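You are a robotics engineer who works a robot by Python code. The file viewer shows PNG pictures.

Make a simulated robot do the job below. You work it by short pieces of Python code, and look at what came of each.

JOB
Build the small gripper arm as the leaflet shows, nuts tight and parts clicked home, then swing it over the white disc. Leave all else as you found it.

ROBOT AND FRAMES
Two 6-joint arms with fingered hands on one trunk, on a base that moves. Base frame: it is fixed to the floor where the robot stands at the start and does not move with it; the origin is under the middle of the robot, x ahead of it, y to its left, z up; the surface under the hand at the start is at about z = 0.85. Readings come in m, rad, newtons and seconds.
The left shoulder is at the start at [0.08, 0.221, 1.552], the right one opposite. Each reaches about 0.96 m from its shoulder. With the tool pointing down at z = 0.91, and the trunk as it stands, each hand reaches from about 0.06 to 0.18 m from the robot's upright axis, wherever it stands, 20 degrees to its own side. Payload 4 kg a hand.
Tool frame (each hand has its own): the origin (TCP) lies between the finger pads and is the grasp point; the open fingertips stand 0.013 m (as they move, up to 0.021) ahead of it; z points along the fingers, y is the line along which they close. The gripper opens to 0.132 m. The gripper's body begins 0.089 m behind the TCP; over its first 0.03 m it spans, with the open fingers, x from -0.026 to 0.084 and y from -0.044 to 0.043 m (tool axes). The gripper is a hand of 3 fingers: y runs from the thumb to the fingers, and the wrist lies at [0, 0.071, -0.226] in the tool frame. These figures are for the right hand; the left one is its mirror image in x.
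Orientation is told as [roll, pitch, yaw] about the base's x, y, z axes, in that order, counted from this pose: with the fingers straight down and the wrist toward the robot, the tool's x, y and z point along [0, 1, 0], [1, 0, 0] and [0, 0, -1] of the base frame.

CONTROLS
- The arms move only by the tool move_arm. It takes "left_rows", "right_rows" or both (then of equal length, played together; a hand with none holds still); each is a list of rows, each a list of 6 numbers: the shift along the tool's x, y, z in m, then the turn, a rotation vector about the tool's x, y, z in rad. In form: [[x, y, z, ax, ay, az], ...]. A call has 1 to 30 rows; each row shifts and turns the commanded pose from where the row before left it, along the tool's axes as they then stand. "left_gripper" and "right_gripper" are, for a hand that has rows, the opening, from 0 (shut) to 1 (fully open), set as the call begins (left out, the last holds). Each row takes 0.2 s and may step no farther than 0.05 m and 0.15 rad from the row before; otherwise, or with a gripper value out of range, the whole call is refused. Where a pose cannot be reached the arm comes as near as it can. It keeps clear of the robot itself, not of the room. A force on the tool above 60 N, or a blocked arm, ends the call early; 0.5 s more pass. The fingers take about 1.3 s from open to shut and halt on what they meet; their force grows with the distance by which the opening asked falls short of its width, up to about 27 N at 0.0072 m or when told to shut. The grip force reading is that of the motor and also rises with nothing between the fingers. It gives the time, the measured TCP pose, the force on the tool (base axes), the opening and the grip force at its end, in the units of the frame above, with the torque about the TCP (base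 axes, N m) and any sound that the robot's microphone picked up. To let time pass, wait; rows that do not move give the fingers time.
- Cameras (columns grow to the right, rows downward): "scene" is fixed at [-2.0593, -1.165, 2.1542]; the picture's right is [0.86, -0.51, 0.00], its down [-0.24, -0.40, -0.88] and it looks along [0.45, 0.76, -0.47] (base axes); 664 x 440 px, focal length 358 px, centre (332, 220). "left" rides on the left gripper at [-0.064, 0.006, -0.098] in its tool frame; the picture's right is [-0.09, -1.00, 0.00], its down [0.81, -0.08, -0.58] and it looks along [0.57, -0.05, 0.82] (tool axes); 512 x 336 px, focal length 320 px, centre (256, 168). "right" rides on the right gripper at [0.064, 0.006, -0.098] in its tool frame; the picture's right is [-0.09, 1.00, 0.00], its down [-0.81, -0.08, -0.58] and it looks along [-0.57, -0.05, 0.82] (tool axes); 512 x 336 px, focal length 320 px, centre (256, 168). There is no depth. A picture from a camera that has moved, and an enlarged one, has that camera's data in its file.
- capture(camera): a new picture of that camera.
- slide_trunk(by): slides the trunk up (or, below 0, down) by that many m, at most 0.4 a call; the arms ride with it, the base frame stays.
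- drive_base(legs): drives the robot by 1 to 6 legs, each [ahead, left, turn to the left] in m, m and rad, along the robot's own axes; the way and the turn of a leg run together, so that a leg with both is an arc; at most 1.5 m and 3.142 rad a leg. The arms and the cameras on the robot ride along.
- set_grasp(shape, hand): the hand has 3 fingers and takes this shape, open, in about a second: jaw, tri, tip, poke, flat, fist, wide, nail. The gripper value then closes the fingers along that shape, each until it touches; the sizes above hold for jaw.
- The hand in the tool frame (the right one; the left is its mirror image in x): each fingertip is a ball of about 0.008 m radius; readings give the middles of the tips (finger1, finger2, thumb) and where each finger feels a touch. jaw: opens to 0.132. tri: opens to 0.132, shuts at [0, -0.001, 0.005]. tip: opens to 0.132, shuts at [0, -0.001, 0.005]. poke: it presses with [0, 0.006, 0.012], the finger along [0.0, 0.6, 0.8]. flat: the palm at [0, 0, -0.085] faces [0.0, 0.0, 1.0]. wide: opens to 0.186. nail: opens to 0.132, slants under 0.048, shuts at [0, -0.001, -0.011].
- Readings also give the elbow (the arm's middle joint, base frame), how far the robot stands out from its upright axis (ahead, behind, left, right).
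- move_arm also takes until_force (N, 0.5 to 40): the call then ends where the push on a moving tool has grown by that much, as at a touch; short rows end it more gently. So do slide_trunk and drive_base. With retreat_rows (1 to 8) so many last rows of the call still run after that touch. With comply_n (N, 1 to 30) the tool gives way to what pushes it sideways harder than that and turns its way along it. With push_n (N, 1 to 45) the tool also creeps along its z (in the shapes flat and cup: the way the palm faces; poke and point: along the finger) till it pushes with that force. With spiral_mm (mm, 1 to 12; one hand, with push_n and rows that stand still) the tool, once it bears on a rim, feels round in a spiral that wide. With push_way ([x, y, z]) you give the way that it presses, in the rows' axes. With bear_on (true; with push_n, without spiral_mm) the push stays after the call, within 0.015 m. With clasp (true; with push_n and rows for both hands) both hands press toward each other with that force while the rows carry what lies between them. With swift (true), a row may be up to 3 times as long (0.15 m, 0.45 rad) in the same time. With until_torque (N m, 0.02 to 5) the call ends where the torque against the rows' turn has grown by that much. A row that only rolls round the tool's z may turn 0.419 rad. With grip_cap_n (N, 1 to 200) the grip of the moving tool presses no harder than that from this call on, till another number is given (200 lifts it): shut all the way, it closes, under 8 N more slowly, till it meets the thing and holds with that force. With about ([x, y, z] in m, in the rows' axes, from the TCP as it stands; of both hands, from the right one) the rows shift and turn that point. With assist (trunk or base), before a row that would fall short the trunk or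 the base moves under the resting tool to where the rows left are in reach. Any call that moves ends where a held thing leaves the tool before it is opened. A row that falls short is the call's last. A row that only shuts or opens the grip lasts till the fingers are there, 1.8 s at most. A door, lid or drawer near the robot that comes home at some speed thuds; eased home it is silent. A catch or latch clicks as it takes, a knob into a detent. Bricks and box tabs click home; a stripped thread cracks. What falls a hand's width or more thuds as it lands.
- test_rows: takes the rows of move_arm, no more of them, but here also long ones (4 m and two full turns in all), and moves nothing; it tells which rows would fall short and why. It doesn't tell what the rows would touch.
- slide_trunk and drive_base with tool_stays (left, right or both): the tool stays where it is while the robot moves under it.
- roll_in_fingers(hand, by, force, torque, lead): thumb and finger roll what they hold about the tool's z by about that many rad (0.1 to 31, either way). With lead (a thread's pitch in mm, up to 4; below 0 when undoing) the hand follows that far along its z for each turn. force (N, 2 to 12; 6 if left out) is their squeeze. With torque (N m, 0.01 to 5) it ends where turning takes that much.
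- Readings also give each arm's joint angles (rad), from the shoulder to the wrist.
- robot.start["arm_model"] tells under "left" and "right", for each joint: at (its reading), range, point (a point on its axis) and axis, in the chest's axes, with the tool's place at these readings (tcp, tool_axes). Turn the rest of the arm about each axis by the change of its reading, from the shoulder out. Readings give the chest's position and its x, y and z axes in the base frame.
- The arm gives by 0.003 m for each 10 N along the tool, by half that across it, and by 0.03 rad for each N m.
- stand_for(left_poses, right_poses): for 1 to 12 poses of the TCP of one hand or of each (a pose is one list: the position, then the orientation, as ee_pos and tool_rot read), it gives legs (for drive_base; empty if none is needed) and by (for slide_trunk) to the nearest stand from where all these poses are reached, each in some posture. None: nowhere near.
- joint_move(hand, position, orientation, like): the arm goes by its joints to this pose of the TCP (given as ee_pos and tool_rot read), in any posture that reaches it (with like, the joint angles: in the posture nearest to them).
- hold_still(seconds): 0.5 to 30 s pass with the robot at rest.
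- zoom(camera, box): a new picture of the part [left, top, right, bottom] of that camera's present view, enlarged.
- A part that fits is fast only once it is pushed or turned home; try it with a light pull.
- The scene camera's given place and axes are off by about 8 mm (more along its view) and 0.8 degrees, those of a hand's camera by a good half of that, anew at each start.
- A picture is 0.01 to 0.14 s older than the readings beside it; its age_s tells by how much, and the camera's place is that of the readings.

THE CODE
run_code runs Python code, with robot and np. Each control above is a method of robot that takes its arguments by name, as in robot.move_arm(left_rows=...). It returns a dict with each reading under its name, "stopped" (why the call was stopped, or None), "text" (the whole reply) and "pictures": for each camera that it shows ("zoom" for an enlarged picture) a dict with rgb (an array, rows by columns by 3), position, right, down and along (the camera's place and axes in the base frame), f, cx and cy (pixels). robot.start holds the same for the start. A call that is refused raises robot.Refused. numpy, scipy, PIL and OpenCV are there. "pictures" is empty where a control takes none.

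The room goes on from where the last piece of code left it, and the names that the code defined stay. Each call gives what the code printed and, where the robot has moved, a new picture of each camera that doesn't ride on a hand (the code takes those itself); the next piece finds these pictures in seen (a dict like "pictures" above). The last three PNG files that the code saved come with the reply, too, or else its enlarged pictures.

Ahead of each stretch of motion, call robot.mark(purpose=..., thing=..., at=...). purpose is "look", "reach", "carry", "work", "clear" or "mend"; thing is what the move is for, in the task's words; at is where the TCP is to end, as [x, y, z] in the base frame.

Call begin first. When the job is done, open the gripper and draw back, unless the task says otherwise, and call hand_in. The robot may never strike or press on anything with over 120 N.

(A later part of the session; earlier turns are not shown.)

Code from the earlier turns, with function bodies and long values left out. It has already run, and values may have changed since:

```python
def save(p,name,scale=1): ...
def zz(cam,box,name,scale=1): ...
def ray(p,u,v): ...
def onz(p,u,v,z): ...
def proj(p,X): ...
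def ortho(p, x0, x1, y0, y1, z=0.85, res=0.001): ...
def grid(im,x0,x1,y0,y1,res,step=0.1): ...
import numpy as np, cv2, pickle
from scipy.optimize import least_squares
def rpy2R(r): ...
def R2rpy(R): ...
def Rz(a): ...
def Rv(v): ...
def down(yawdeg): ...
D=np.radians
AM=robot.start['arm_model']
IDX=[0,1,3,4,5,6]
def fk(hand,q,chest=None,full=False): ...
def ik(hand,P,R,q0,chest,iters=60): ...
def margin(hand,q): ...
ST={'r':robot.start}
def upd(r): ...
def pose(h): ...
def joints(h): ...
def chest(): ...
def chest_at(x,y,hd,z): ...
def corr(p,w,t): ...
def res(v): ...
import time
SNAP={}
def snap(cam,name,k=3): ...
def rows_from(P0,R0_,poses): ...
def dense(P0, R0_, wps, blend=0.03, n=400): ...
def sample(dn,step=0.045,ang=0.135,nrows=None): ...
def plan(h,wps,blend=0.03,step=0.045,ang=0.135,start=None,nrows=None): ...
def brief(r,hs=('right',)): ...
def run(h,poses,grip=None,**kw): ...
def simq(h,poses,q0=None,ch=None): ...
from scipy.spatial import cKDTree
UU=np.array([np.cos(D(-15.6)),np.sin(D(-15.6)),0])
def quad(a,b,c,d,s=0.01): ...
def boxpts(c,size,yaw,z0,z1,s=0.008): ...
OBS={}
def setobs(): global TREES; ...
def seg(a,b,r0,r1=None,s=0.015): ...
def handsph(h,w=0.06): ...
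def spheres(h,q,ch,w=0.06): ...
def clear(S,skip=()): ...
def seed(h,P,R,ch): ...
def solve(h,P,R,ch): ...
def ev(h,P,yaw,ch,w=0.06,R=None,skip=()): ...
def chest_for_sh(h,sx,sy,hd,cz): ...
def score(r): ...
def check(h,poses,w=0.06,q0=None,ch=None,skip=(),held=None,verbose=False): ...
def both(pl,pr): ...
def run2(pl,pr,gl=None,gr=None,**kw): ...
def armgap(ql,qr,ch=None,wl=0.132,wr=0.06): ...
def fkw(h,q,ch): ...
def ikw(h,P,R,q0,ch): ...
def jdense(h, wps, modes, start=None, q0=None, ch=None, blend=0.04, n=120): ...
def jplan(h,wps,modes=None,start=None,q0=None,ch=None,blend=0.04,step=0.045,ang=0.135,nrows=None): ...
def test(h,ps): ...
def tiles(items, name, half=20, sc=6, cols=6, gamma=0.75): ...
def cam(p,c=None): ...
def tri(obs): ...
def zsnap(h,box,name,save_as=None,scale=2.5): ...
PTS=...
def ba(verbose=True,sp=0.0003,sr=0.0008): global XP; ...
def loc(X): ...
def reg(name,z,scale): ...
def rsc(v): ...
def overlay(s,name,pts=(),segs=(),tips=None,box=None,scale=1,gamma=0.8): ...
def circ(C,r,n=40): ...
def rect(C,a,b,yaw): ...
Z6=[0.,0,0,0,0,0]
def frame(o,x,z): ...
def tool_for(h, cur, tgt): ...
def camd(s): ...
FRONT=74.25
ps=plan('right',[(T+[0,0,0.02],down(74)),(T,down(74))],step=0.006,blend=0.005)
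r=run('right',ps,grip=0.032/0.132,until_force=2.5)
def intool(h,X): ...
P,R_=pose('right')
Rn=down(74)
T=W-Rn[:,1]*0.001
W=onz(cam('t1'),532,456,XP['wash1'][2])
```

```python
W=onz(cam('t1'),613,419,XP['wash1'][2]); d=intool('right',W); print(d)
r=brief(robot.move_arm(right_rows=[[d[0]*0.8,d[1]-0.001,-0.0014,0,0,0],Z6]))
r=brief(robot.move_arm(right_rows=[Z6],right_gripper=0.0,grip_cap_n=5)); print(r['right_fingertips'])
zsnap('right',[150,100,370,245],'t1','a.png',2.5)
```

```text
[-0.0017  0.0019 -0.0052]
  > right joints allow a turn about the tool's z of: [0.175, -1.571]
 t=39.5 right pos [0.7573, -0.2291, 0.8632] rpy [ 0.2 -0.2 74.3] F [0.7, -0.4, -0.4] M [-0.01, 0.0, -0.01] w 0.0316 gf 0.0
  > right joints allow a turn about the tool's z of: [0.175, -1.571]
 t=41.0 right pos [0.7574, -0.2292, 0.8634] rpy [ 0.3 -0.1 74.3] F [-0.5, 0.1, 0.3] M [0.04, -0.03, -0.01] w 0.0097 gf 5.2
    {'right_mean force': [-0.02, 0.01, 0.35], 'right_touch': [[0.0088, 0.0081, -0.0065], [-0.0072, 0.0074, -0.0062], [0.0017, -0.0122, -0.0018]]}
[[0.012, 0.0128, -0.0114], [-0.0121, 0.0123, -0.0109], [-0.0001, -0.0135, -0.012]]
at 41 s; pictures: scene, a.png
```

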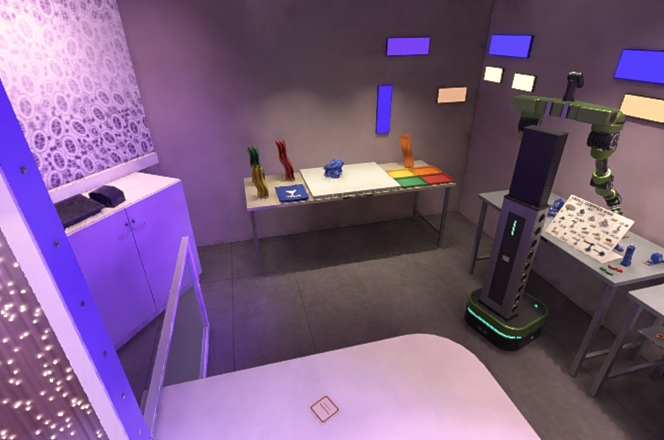

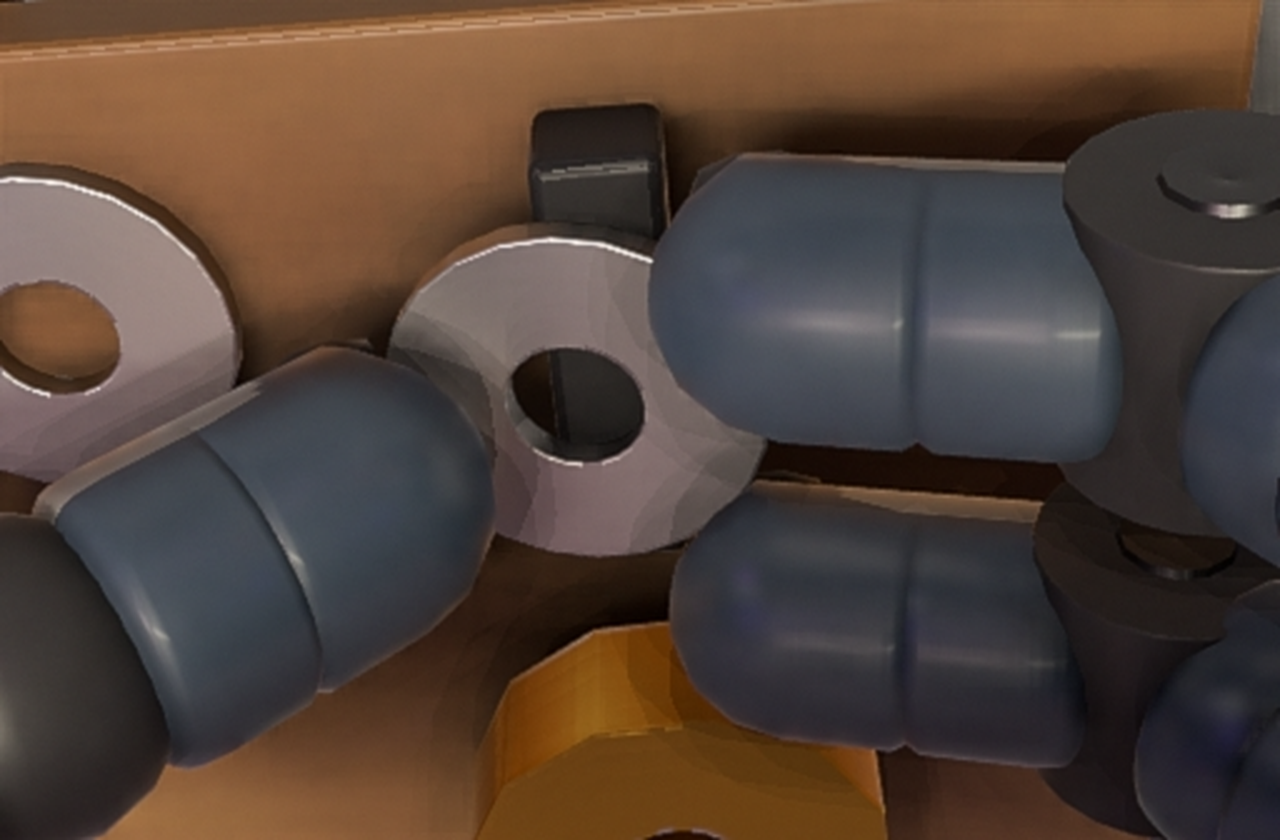

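```python
S2=XP['stud2'].copy(); S1=XP['stud1'].copy()
robot.mark(purpose='carry',thing='washer onto the near stud',at=[S2[0],S2[1],0.906])
r=brief(robot.move_arm(right_rows=[[0,0,-0.008,0,0,0]]*4))
zsnap('right',[150,100,370,245],'t1','a.png',2.5)
P,R_=pose('right'); H2=np.array([S2[0],S2[1],0.932])
ps=jplan('right',[(np.array([0.735,-0.19,0.955]),down(76)),(np.array([0.655,0.0,0.975]),down(88)),(H2+[-0.003,-0.02,0.025],down(84)),(H2,down(80))],'jjjc')
check('right',ps,0.015,verbose=True); test('right',ps)
```

```text
> right joints allow a turn about the tool's z of: [0.873, -1.571]
 t=42.3 right pos [0.7565, -0.2295, 0.8959] rpy [ 0.2 -0.2 74.4] F [0.7, 0.2, -0.5] M [0.02, -0.02, -0.04] w 0.0096 gf 4.9
    {'right_touch': [[0.0094, 0.0087, -0.0045], [-0.0069, 0.0075, -0.0068], [0.0011, -0.012, -0.0015]]}
0 [ 0.7512 -0.2156  0.9163] [-0.11  0.38  0.    0.99 -0.64 -1.65 -1.16] m0.36 c0.028 tray e0.0000
1 [ 0.7384 -0.1881  0.9451] [-0.17  0.32  0.    1.16 -0.65 -1.76 -1.2 ] m0.24 c0.027 leaflet e0.0000
2 [ 0.726  -0.1505  0.9586] [-0.25  0.3   0.    1.24 -0.64 -1.83 -1.19] m0.17 c0.025 leaflet e0.0000
3 [ 0.7136 -0.1104  0.9625] [-0.34  0.28  0.    1.27 -0.63 -1.87 -1.16] m0.13 c0.024 leaflet e0.0000
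4 [ 0.6974 -0.0717  0.9666] [-0.43  0.27  0.    1.3  -0.62 -1.91 -1.13] m0.09 c0.025 leaflet e0.0000
5 [ 0.6775 -0.0348  0.9707] [-0.52  0.26  0.    1.33 -0.61 -1.96 -1.1 ] m0.05 c0.026 leaflet e0.0000
6 [0.6601 0.0035 0.9714] [-0.61  0.28  0.    1.31 -0.59 -1.99 -1.04] m0.02 c0.029 leaflet e0.0000
7 [0.6502 0.0441 0.9663] [-0.68  0.33  0.    1.22 -0.54 -2.   -0.94] m0.01 c0.020 shoulder e0.0000
8 [0.6416 0.0846 0.9586] [-0.75  0.4   0.    1.09 -0.48 -2.   -0.81] m0.01 c0.003 shoulder e0.0000
9 [0.6346 0.1173 0.9463] [-0.8   0.49  0.    0.91 -0.42 -1.96 -0.68] m0.04 c0.013 tt e0.0000
10 [0.636  0.1296 0.932 ] [-0.81  0.56  0.    0.75 -0.38 -1.9  -0.6 ] m0.11 c0.007 tt e0.0000
right: 11 rows, ikerr 0.0000, margin 0.01 @7, clear 0.003 shoulder @8, dq 0.18
  test: every row is in reach
at 42 s; pictures: scene, a.png
```

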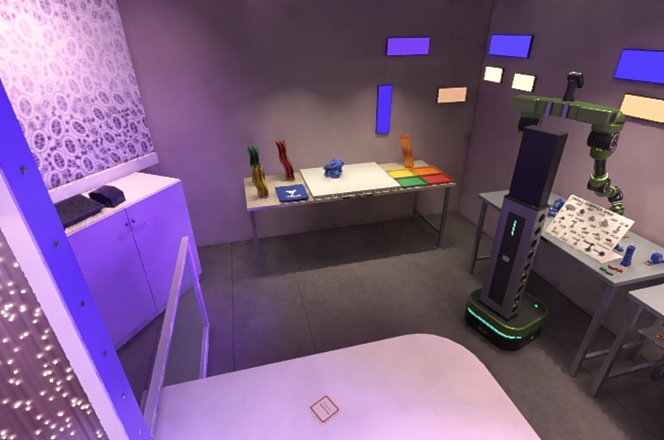

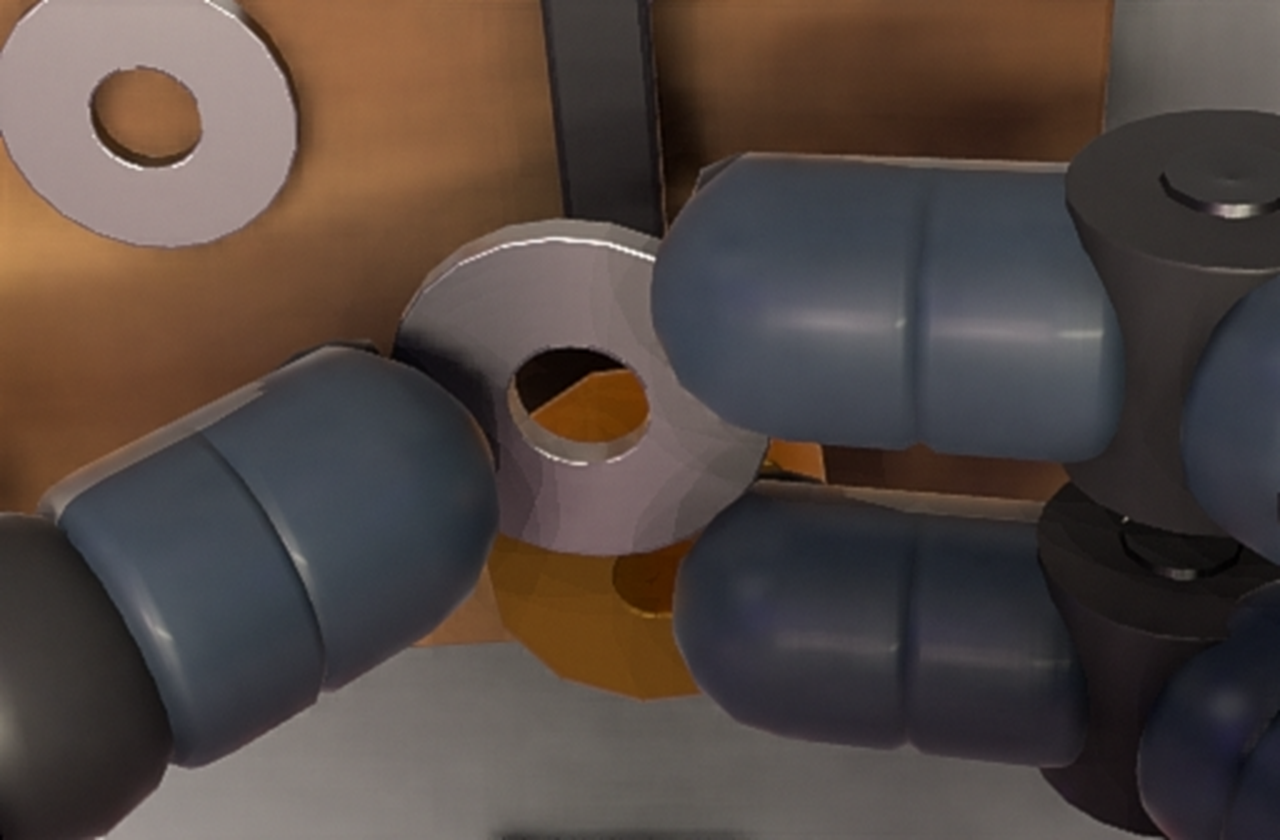

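```python
lib9=r'''
from scipy.optimize import minimize
def alltree(skip=()):
    ks=[k for k in OBS if k not in skip and k!='leaflet']
    return cKDTree(np.vstack([OBS[k] for k in ks]))
def jopt(h,A,B_,w=0.06,held=None,ch=None,skip=(),qa=None,other=None,cl=0.04,cp=0.03,tiltw=0.05):
    ch=ch or chest()
    qa=ikw(h,*A,joints(h) if qa is None else qa,ch)[0]
    qb,e=solve(h,np.array(B_[0],float),B_[1],ch)
    if e>1e-3: print('  end out of reach',e)
    tr=alltree(skip); tl=TREES['leaflet']; HS=handsph(h,w)
    if held is not None: HS=np.vstack([HS,held])
    ot=cKDTree(other[:,:3]) if other is not None else None
    ts=np.linspace(0,1,14); rg=np.array(AM[h]['range'])
    def qs(v,t):
        d1=np.zeros(7); d2=np.zeros(7); d1[IDX]=v[:6]; d2[IDX]=v[6:]
        return qa*(1-t)+qb*t+3*t*(1-t)**2*d1+3*t*t*(1-t)*d2
    def rs(v):
        out=[]; prev=None
        for t in ts:
            q=qs(v,t); P,R,pts,axs=fk(h,q,ch,True); P=P+ch[1][:,0]*0.004-[0,0,0.004]
            if prev is not None: out+=list((P-prev[0])*0.6)+list((R-prev[1]).ravel()*0.08)
            prev=(P,R)
            if t==0 or t==1: continue
            dz=np.array([0,0,-0.004]); u=np.linspace(0,1,12)[:,None]
            arm=np.vstack([np.c_[pts[3]*(1-u[::3])+pts[4]*u[::3],np.full(4,0.057)],np.c_[pts[4]*(1-u)+pts[5]*u+dz,0.052*(1-u)+0.043*u]])
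            H=HS.copy(); H[:,:3]=H[:,:3]@R.T+P; S=np.vstack([arm,H])
            d1=(tl.query(S[:,:3])[0]-S[:,3]).min(); d2=(tr.query(S[:,:3])[0]-S[:,3]).min(); d3=(0.975-S[:,:3]@UU-S[:,3]).min(); d4=(S[:,2]-S[:,3]).min()-0.85
            m=np.minimum(q-rg[:,0],rg[:,1]-q); m[3]-=0.25
            out+=[3*max(cl-d1,0),3*max(cp-d2,0),3*max(0.03-d3,0),3*max(0.02-d4,0),*(0.6*np.maximum(0.15-m[IDX],0)),tiltw*R[0,2],tiltw*R[1,2]]
            if ot is not None:
                dd,ii=ot.query(S[:,:3]); out.append(3*max(0.04-(dd-S[:,3]-other[ii,3]).min(),0))
        return np.r_[out,0.01*v]
    s=least_squares(rs,np.zeros(12),diff_step=None,max_nfev=25,x_scale=0.1,xtol=1e-3,ftol=1e-3)
    return [fkw(h,qs(s.x,t),ch) for t in np.linspace(0,1,25)[1:-1]]+[(np.array(B_[0],float),B_[1])]
def route(h,pre,post,w=0.06,held=None,skip=(),step=0.045,ang=0.135,blend=0.03,start=None,ch=None,qa=None,**kw):
    # pre: straight lead-out poses, post: first is the end of the free leg, then straight lead-in poses
    S=start if start is not None else pose(h); A=pre[-1] if pre else S
    oh='left' if h=='right' else 'right'
    other=np.vstack(spheres(oh,joints(oh),ch or chest(),ST['r'][oh+'_width']))
    mid=jopt(h,A,post[0],w,held,ch,skip,qa,other=kw.pop('other',other),**kw)
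    ps=sample(dense(S[0],S[1],list(pre)+mid+list(post[1:]),blend,160),step,ang)
    return ps
def lift(h,d): P,R=pose(h); return (P+[0,0,d],R)
'''
open('lib9.py','w').write(lib9); exec(lib9)
t=time.time()
ps=route('right',[lift('right',0.015)],[(H2+[0,0,0.015],down(82)),(H2,down(82))],w=0.015)
print(time.time()-t); check('right',ps,0.015,verbose=True); test('right',ps)
```

```text
1.6004221439361572
0 [ 0.758  -0.2158  0.9129] [-0.1   0.42  0.    0.92 -0.64 -1.64 -1.12] m0.37 c0.025 tray e0.0000
1 [ 0.7588 -0.1761  0.9238] [-0.18  0.43  0.    0.94 -0.62 -1.71 -1.05] m0.30 c0.027 palm e0.0000
2 [ 0.7551 -0.1349  0.9275] [-0.26  0.44  0.    0.93 -0.59 -1.75 -1.  ] m0.25 c0.029 palm e0.0000
3 [ 0.7476 -0.0942  0.9294] [-0.34  0.45  0.    0.92 -0.57 -1.78 -0.94] m0.22 c0.031 palm e0.0000
4 [ 0.7367 -0.0542  0.9308] [-0.42  0.46  0.    0.91 -0.54 -1.81 -0.9 ] m0.20 c0.033 palm e0.0000
5 [ 0.7226 -0.0152  0.9324] [-0.49  0.47  0.    0.9  -0.51 -1.83 -0.85] m0.17 c0.029 motor e0.0000
6 [0.7055 0.0226 0.9344] [-0.57  0.48  0.    0.89 -0.49 -1.86 -0.8 ] m0.15 c0.015 shoulder e0.0000
7 [0.6856 0.0589 0.9373] [-0.65  0.5   0.    0.87 -0.46 -1.89 -0.76] m0.12 c-0.008 shoulder e0.0000
8 [0.6631 0.0935 0.9413] [-0.73  0.51  0.    0.86 -0.44 -1.91 -0.71] m0.09 c-0.008 shoulder e0.0000
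9 [0.6422 0.1217 0.9424] [-0.8   0.53  0.    0.83 -0.41 -1.93 -0.66] m0.08 c0.009 tt e0.0000
10 [0.636  0.1296 0.932 ] [-0.82  0.55  0.    0.76 -0.4  -1.89 -0.63] m0.12 c0.007 tt e0.0000
right: 11 rows, ikerr 0.0000, margin 0.08 @9, clear -0.008 shoulder @7, dq 0.08
  test: every row is in reach
at 42 s; pictures: scene
```

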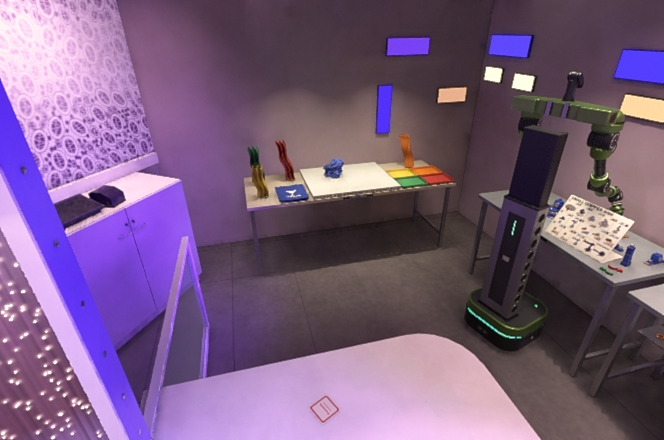

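```python
lib9=lib9.replace("s=least_squares(rs,np.zeros(12),diff_step=None,max_nfev=25,x_scale=0.1,xtol=1e-3,ftol=1e-3)",
"s=min((least_squares(rs,np.tile(v0,2)+1e-3,max_nfev=30,x_scale=0.1,xtol=1e-4,ftol=1e-4) for v0 in [np.zeros(6),np.array([0,0.1,0.3,0,0,0]),np.array([0,-0.25,0.5,0,0.1,0])]),key=lambda s:s.cost)")
open('lib9.py','w').write(lib9); exec(lib9)
EF=Rz(D(FRONT))@[1,0,0]; EL=Rz(D(FRONT))@[0,1,0]
ps=route('right',[lift('right',0.015)],[(H2+0.012*EL-0.035*EF+[0,0,0.01],down(84)),(H2,down(82))],w=0.015,blend=0.02)
check('right',ps,0.015,verbose=True); test('right',ps); print([np.round(np.degrees(R2rpy(p[1]))) for p in ps])
```

```text
0 [ 0.7584 -0.222   0.9211] [-0.09  0.41  0.    0.96 -0.64 -1.65 -1.18] m0.36 c0.033 tray e0.0000
1 [ 0.7603 -0.1939  0.9557] [-0.14  0.4   0.    1.08 -0.63 -1.75 -1.26] m0.25 c0.051 leaflet e0.0000
2 [ 0.7528 -0.1589  0.9823] [-0.2   0.37  0.    1.21 -0.63 -1.82 -1.33] m0.18 c0.049 leaflet e0.0000
3 [ 0.7356 -0.1213  0.9992] [-0.29  0.31  0.    1.35 -0.64 -1.86 -1.38] m0.15 c0.040 leaflet e0.0000
4 [ 0.7114 -0.0846  1.0071] [-0.39  0.23  0.    1.48 -0.66 -1.86 -1.4 ] m0.15 c0.036 leaflet e0.0000
5 [ 0.6835 -0.0496  1.0073] [-0.5   0.16  0.    1.58 -0.68 -1.83 -1.39] m0.18 c0.040 leaflet e0.0000
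6 [ 0.6564 -0.0149  0.9996] [-0.61  0.1   0.    1.63 -0.68 -1.8  -1.33] m0.21 c0.042 leaflet e0.0000
7 [0.6347 0.0203 0.9827] [-0.7   0.09  0.    1.59 -0.66 -1.79 -1.22] m0.22 c0.040 leaflet e0.0000
8 [0.6208 0.0555 0.9594] [-0.77  0.15  0.    1.45 -0.61 -1.82 -1.06] m0.18 c0.029 shoulder e0.0000
9 [0.6161 0.0785 0.9453] [-0.8   0.24  0.    1.29 -0.54 -1.89 -0.91] m0.12 c0.029 shoulder e0.0000
10 [0.615  0.0924 0.9414] [-0.81  0.33  0.    1.15 -0.48 -1.95 -0.79] m0.05 c0.018 tt e0.0000
11 [0.6249 0.1136 0.9372] [-0.81  0.46  0.    0.93 -0.42 -1.95 -0.68] m0.05 c0.003 tt e0.0000
12 [0.636  0.1296 0.932 ] [-0.82  0.55  0.    0.76 -0.4  -1.89 -0.63] m0.12 c0.007 tt e0.0000
right: 13 rows, ikerr 0.0000, margin 0.05 @10, clear 0.003 tt @11, dq 0.22
  test: every row is in reach
[array([ 1., -0., 75.]), array([ 2., -1., 77.]), array([ 3., -2., 82.]), array([ 1., -2., 88.]), array([-1., -2., 95.]), array([ -4.,  -2., 102.]), array([ -7.,  -2., 106.]), array([ -9.,  -3., 107.]), array([ -7.,  -4., 103.]), array([-5., -4., 95.]), array([-2., -2., 88.]), array([-0., -0., 83.]), array([ 0.,  0., 82.])]
at 42 s; pictures: scene
```

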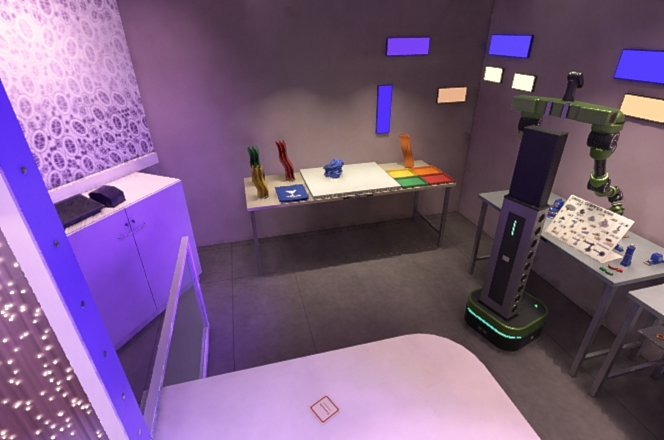

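```python
r=run('right',ps)
zsnap('right',[150,60,370,205],'t1','a.png',2.5)
zsnap('left',[170,190,290,290],'t2','b.png',2.5)
print(proj(cam('t1'),S2),proj(camd('t2'),S2))
```

```text
> right joints allow a turn about the tool's z of: [3.665, -2.269]
 t=46.0 right pos [0.6374, 0.1314, 0.9325] rpy [ 0.1  0.2 81.7] F [-0.1, 0.1, 0.6] M [0.01, 0.01, -0.02] w 0.0095 gf 5.0
    {'right_touch': [[0.0089, 0.0083, -0.0051], [-0.0085, 0.0077, -0.0043], [-0.0001, -0.0125, -0.0018]]}
[575.3852 445.6476] [551.1369 598.8343]
at 46 s; pictures: scene, a.png, b.png
```

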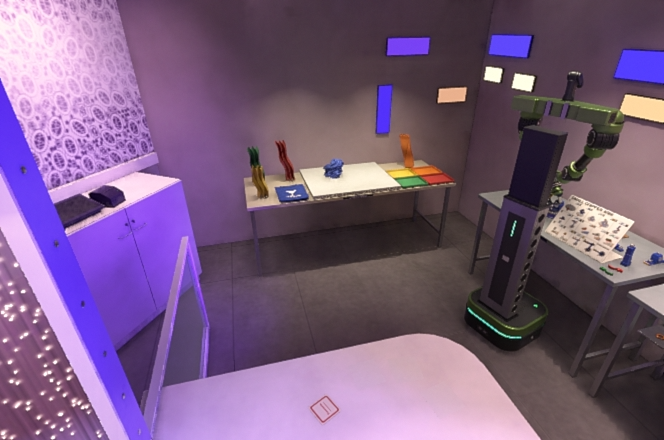

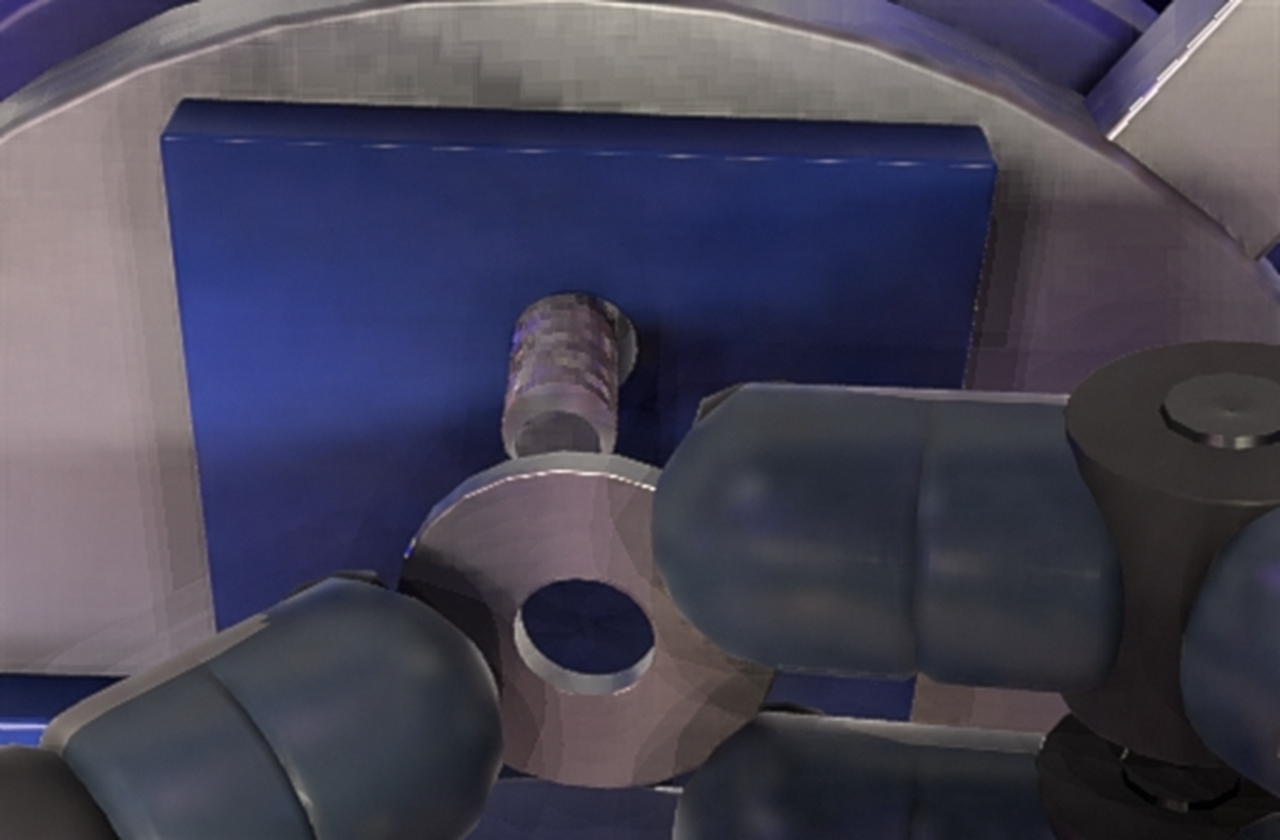

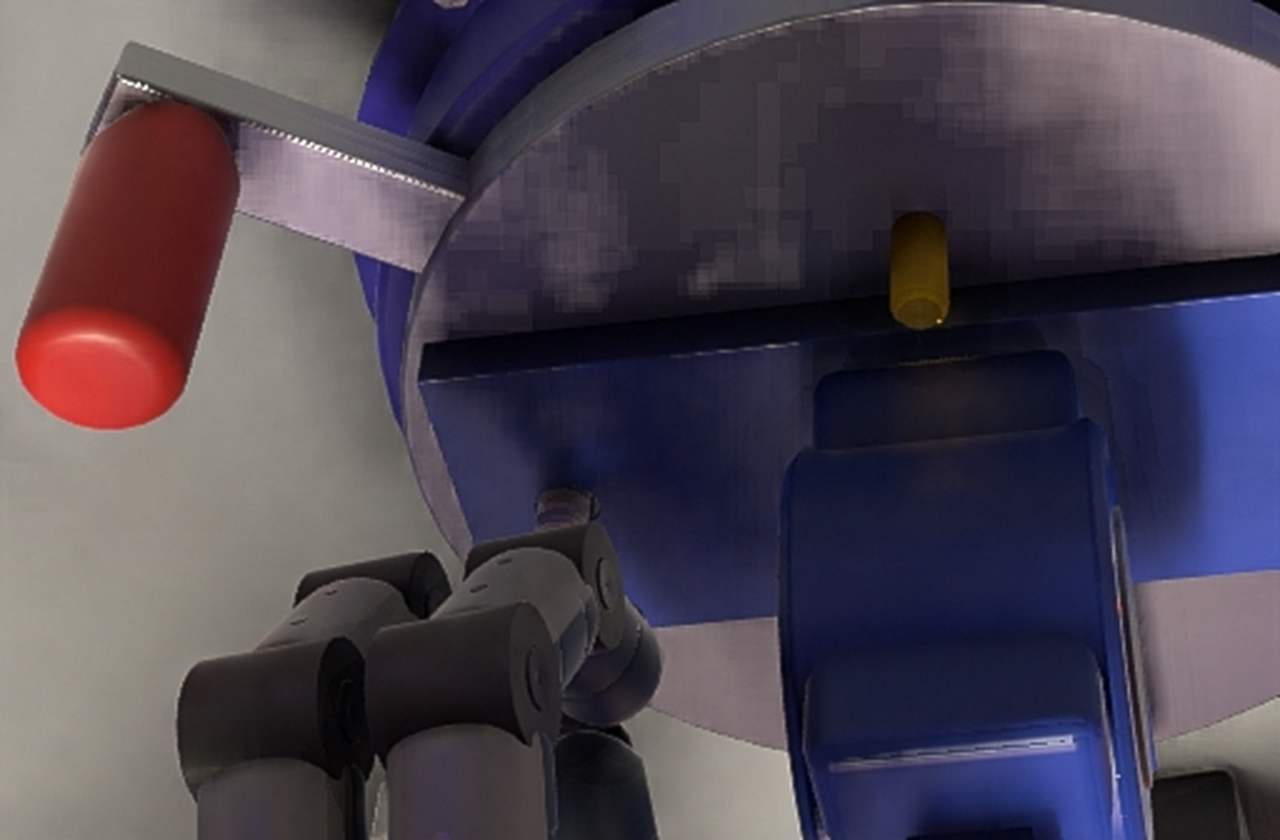

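```python
def ontool(s,u,v,z):
    p=cam(s); o,d=ray(p,u,v); R=p['R']; o=R.T@(o-p['P']); d=R.T@d
    return o+d*(z-o[2])/d[2]
hw=ontool('t1',585,636,-0.0047); print('hole in tool',hw,np.linalg.norm(ontool('t1',514,630,-0.0038)-ontool('t1',655,640,-0.0056)))
st=onz(cam('t1'),557,443,S2[2]); print('stud',st,S2,'dia',np.linalg.norm(onz(cam('t1'),502,425,S2[2]-0.001)-onz(cam('t1'),617,428,S2[2]-0.001)))
P,R_=pose('right'); d=st-(P+R_@hw); print(d)
A=P+[d[0],d[1],0]
ps=[(P+[d[0]*0.7,d[1]*0.7,-0.004],R_),(A+[0,0,-0.009],R_),(A+[0,0,-0.0125],R_)]
run('right',ps)
zsnap('right',[150,60,370,205],'t1','a.png',2.5)
```

```text
hole in tool [-0.0009 -0.0012 -0.0047] 0.008745954404316116
stud [0.6355 0.1284 0.9176] [0.636  0.1296 0.9176] dia 0.007875453799033526
[-0.0026 -0.0017 -0.0196]
  > right joints allow a turn about the tool's z of: [3.665, -2.269]
 t=47.0 right pos [0.6349, 0.1288, 0.9177] rpy [ 0.1  0.2 81.7] F [-0.8, 0.1, -1.2] M [-0.02, 0.0, 0.01] w 0.0095 gf 5.4
    {'right_touch': [[0.009, 0.0073, -0.0048], [-0.008, 0.0082, -0.0051], [0.0002, -0.0121, -0.0025]]}
at 47 s; pictures: scene, a.png
```

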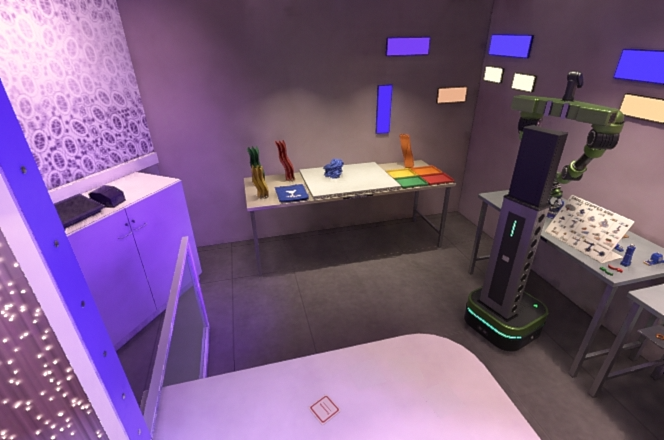

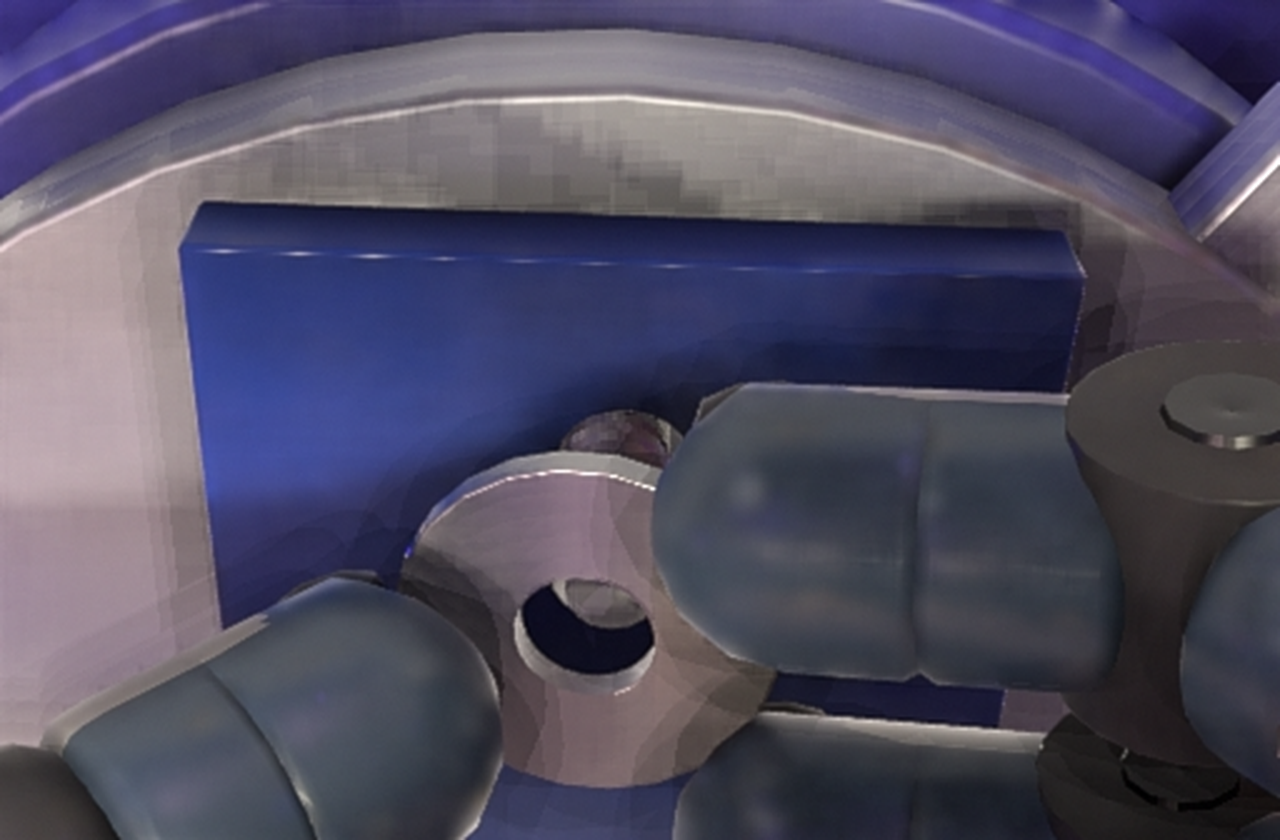

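```python
st=onz(cam('t1'),612,591,S2[2]); P,R_=pose('right'); hm=hw+[0,0.0002,0.001]; d=st-(P+R_@hm); print(st,d,R_.T@d)
# level the washer partly: finger side is high, so tip the tool's +y side down
Rn=R_@Rv([D(5),0,0]); print((Rn@np.array([0,1,0]))[2])
C=P+R_@hm+[d[0],d[1],0]
ps=[(C-Rn@hm,Rn),(C-Rn@hm,Rn)]+[(C-Rn@hm+[0,0,-0.003*i],Rn) for i in range(1,7)]
check('right',ps,0.015,skip=('tt',))
r=run('right',ps,until_force=2.0)
zsnap('right',[150,60,370,205],'t1','a.png',2.5)
```

```text
[0.6361 0.1291 0.9176] [ 0.0005  0.0014 -0.0038] [-0.0003  0.0015  0.0037]
-0.09113963935891164
right: 8 rows, ikerr 0.0115, margin 0.14 @2, clear 0.019 shoulder @0, dq 0.34
STOPPED: stopped in row 3 (right hand): the force on the tool changed by as much as was asked; the commanded pose now lies on the row's line, as far along as the tool got
  > right hand out of reach, approached as far as the arm can: row 3 (row 3: the arm is stretched; short by 0.003 m and 0.0 rad)
  > right joints allow a turn about the tool's z of: [0.175, -2.269]
  > stopped in row 3 (right hand): the force on the tool changed by as much as was asked; the commanded pose now lies on the row's line, as far along as the tool got
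 t=48.1 right pos [0.6376, 0.1282, 0.9156] rpy [ 0.   2.9 81.7] F [-0.2, 0.9, 1.1] M [0.0, 0.0, -0.01] w 0.0095 gf 5.3
    {'right_touch': [[0.0092, 0.0084, -0.0055], [-0.0079, 0.0087, -0.004], [-0.0009, -0.0113, -0.0036]]}
at 48 s; pictures: scene, a.png
```

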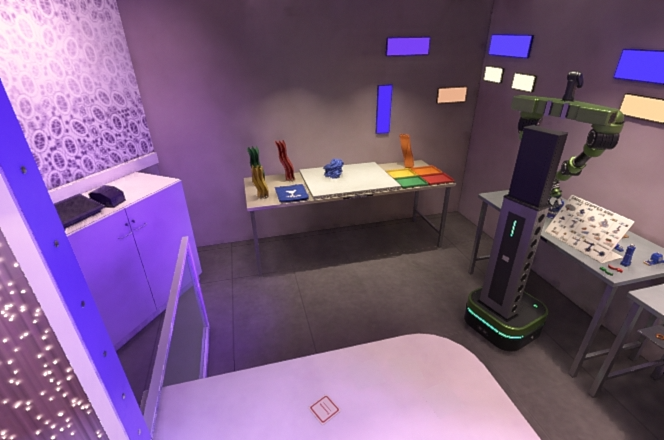

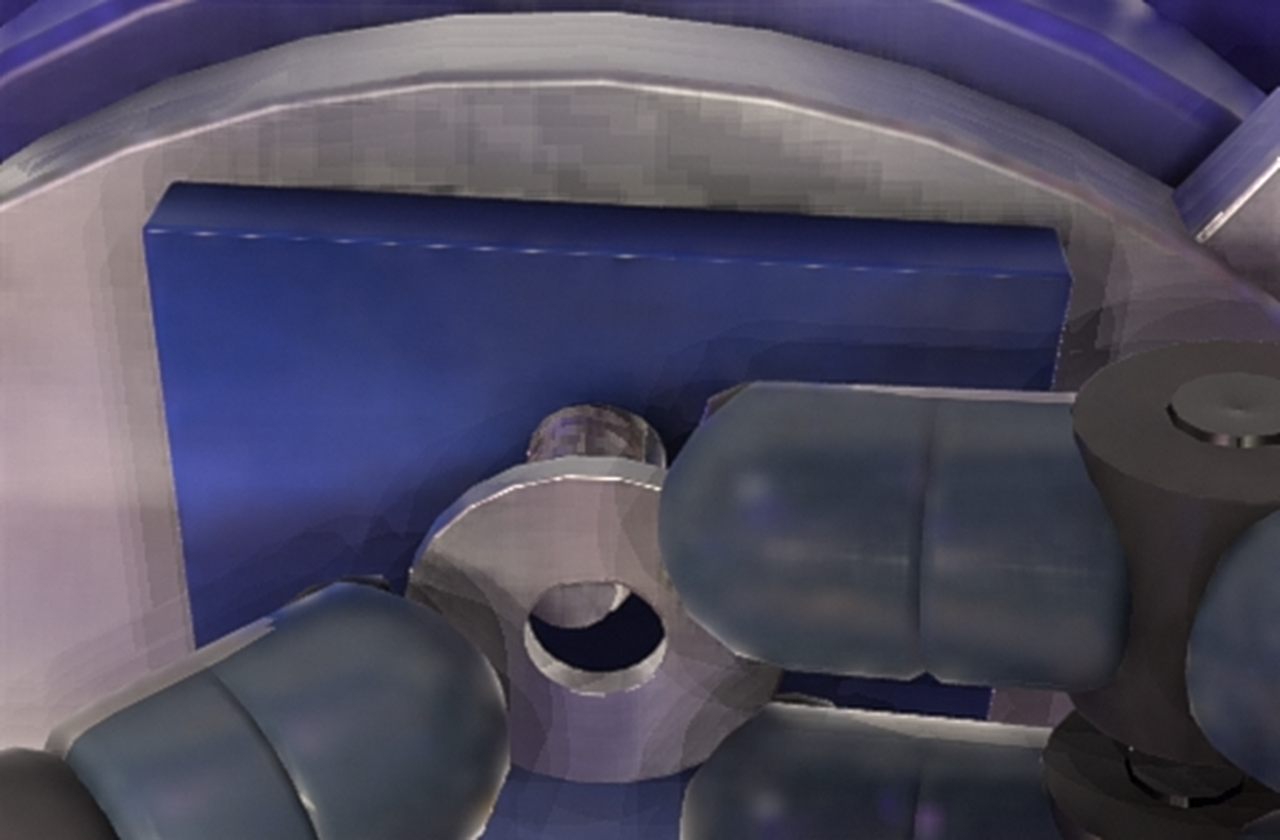

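```python
hw=ontool('t1',596,638,-0.0052); print(hw)
st=onz(cam('t1'),571,592,S2[2]); P,R_=pose('right'); hm=hw+[0,0,0.001]; d=st-(P+R_@hm); print(st,d,R_.T@d)
print(ST['r']['chest position'],ST['r']['trunk travel left (down, up)'],joints('right'))
Rn=down(84)
C=P+R_@hm+[d[0],d[1],0.001]
ps=[(C-Rn@hm,Rn),(C-Rn@hm,Rn)]+[(C-Rn@hm+[0,0,-0.003*i],Rn) for i in range(1,7)]
check('right',ps,0.015,skip=('tt',),verbose=True); test('right',ps)
```

```text
[ 0.001   0.0008 -0.0052]
[0.6352 0.1279 0.9176] [-0.0016 -0.0013 -0.0021] [ 0.0014 -0.0015  0.0022]
[0.1893, 0.0199, 1.582] [-0.835, 0.005] [-0.82   0.672  0.     0.478 -0.407 -1.782 -0.559]
0 [0.6361 0.1271 0.9166] [-0.81  0.57  0.    0.69 -0.41 -1.83 -0.64] m0.18 c0.018 shoulder e0.0000
1 [0.6361 0.1271 0.9166] [-0.81  0.57  0.    0.69 -0.41 -1.83 -0.64] m0.18 c0.018 shoulder e0.0000
2 [0.6361 0.1271 0.9136] [-0.81  0.57  0.    0.67 -0.41 -1.81 -0.63] m0.19 c0.018 shoulder e0.0000
3 [0.6361 0.1271 0.9106] [-0.81  0.58  0.    0.65 -0.41 -1.8  -0.63] m0.21 c0.019 shoulder e0.0000
4 [0.6361 0.1271 0.9076] [-0.81  0.59  0.    0.62 -0.41 -1.78 -0.62] m0.22 c0.018 shoulder e0.0000
5 [0.6361 0.1271 0.9046] [-0.81  0.6   0.    0.6  -0.41 -1.77 -0.61] m0.24 c0.019 shoulder e0.0000
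6 [0.6361 0.1271 0.9016] [-0.81  0.61  0.    0.57 -0.41 -1.75 -0.61] m0.26 c0.018 shoulder e0.0000
7 [0.6361 0.1271 0.8986] [-0.81  0.62  0.    0.54 -0.4  -1.73 -0.6 ] m0.27 c0.018 shoulder e0.0000
right: 8 rows, ikerr 0.0000, margin 0.18 @0, clear 0.018 shoulder @6, dq 0.22
  test: every row is in reach
at 48 s; pictures: scene
```

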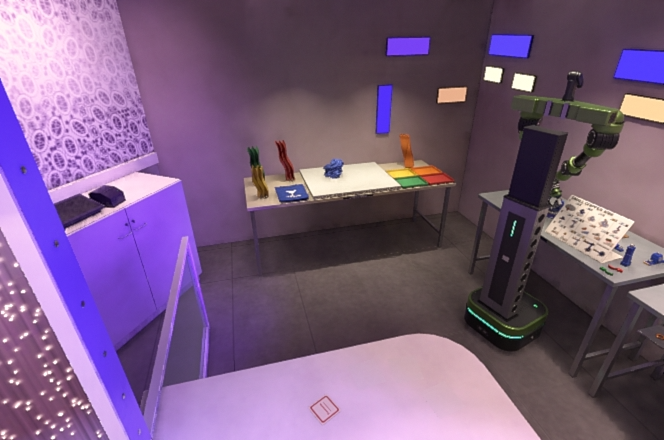

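```python
run('right',[(ps[0][0]+[0,0,0.0005],ps[0][1])]*2)
zsnap('right',[205,125,315,197],'t1','a.png',2.5)
```

```text
> right joints allow a turn about the tool's z of: [3.665, -2.269]
 t=49.8 right pos [0.6357, 0.1293, 0.917] rpy [ 0.1  0.1 83.8] F [1.0, 0.1, -0.6] M [-0.04, 0.0, -0.03] w 0.0094 gf 5.4
    {'right_touch': [[0.009, 0.0079, -0.0045], [-0.008, 0.0091, -0.0042], [0.0, -0.011, -0.0017]]}
at 50 s; pictures: scene, a.png
```

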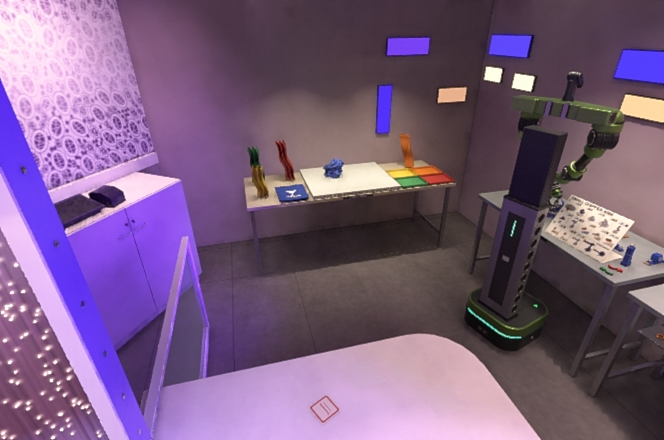

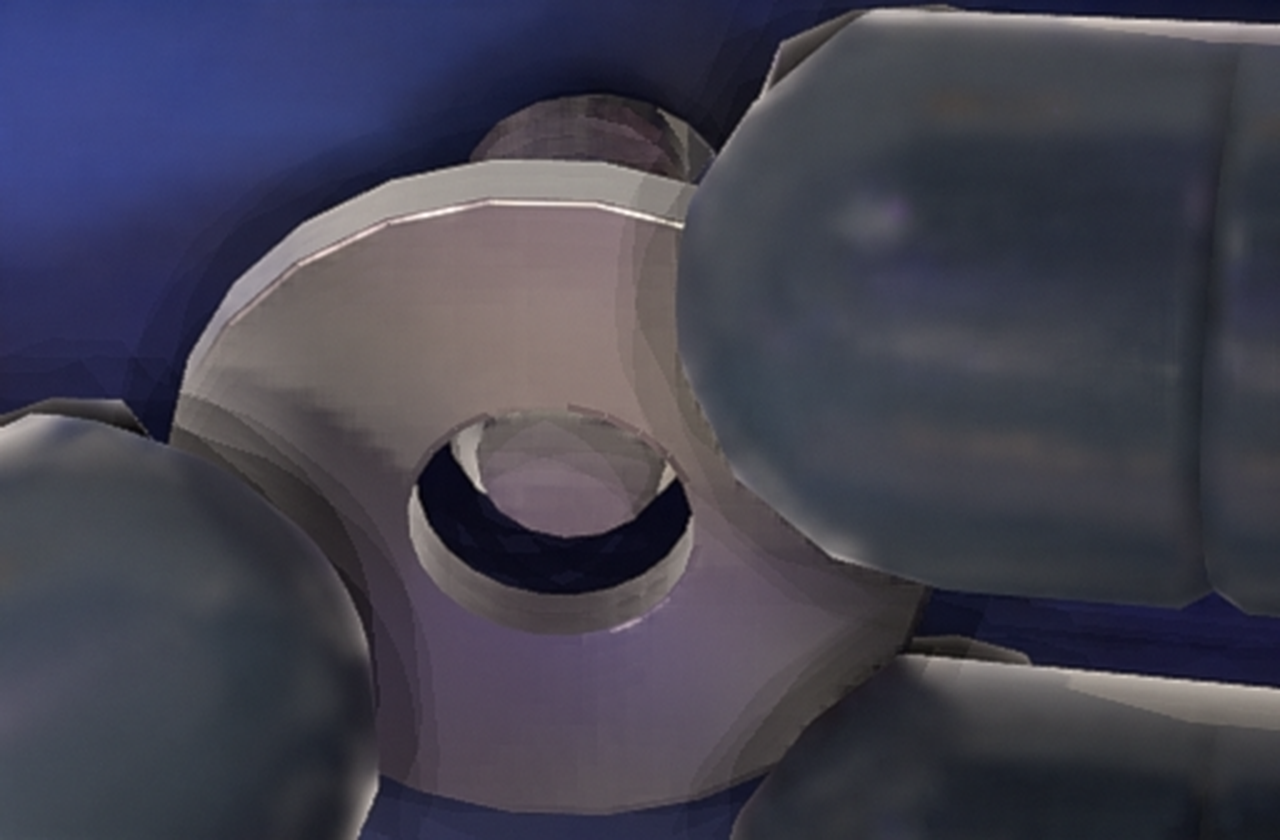

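```python
hw=ontool('t1',551,520,-0.0047); st=onz(cam('t1'),568,462,S2[2]); P,R_=pose('right'); d=R_.T@(st-(P+R_@hw)); print(hw,d)
rows=[[d[0]*0.7,d[1]*0.7,0.0005,0,0,0]]+[[0,0,0.002,0,0,0]]*3+[[0,0,0.003,0,0,0]]*4
r=brief(robot.move_arm(right_rows=rows,until_force=2.5))
zsnap('right',[150,60,370,205],'t1','a.png',2.5)
```

```text
[-0.0006 -0.0012 -0.0047] [-0.0007  0.0004  0.0041]
STOPPED: stopped in row 4 (right hand): the force on the tool changed by as much as was asked; the commanded pose now lies on the row's line, as far along as the tool got
  > right joints allow a turn about the tool's z of: [3.665, -2.269]
  > stopped in row 4 (right hand): the force on the tool changed by as much as was asked; the commanded pose now lies on the row's line, as far along as the tool got
 t=51.1 right pos [0.6353, 0.1273, 0.9143] rpy [ 0.1  0.1 83.8] F [-1.6, 1.1, 0.5] M [-0.03, -0.03, 0.06] w 0.0098 gf 5.5
    {'right_touch': [[0.0097, 0.0072, -0.0054], [-0.0074, 0.0077, -0.0052], [0.0004, -0.0116, -0.0021]]}
at 51 s; pictures: scene, a.png
```

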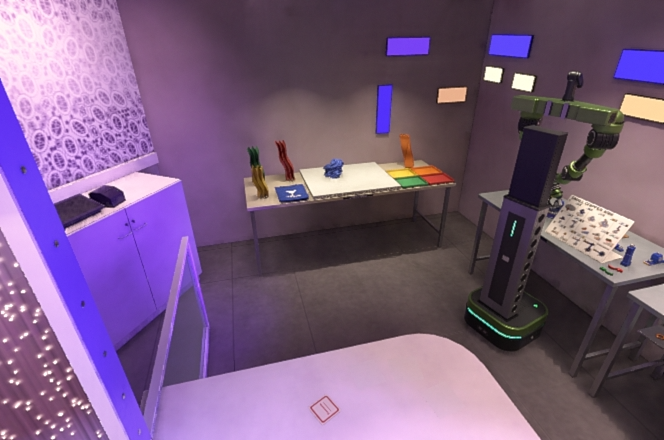

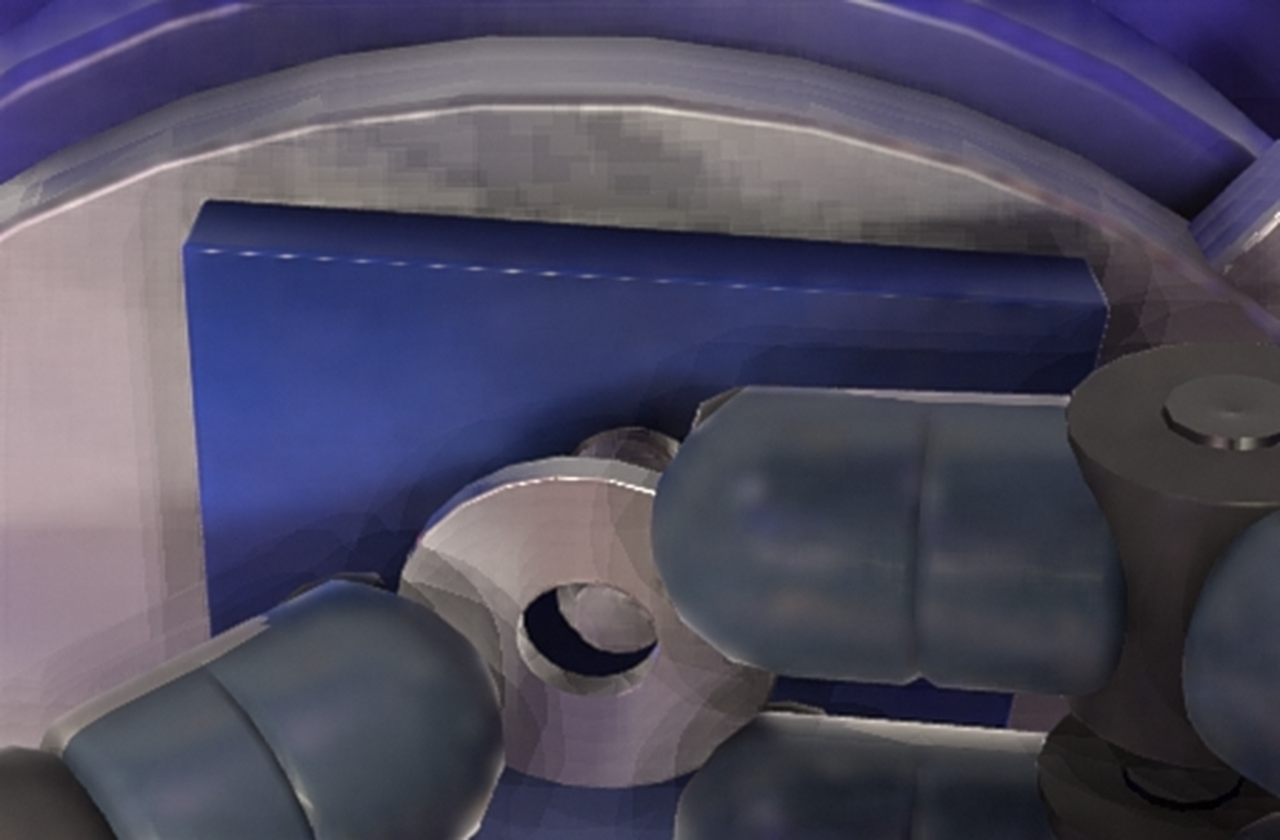

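```python
r=brief(robot.move_arm(right_rows=[[0.0001,0.0016,0.0,0,0,0],Z6,Z6]))
zsnap('right',[205,125,315,197],'t1','a.png',2.5)
```

```text
> right joints allow a turn about the tool's z of: [3.665, -2.269]
 t=51.8 right pos [0.6346, 0.1289, 0.9152] rpy [ 0.1  0.2 83.8] F [-0.6, 0.3, -0.8] M [0.0, 0.04, 0.02] w 0.0097 gf 5.2
    {'right_mean force': [-0.07, 0.31, -0.07], 'right_touch': [[0.0093, 0.0081, -0.0049], [-0.0082, 0.0084, -0.0049], [0.0001, -0.0113, -0.0029]]}
at 52 s; pictures: scene, a.png
```

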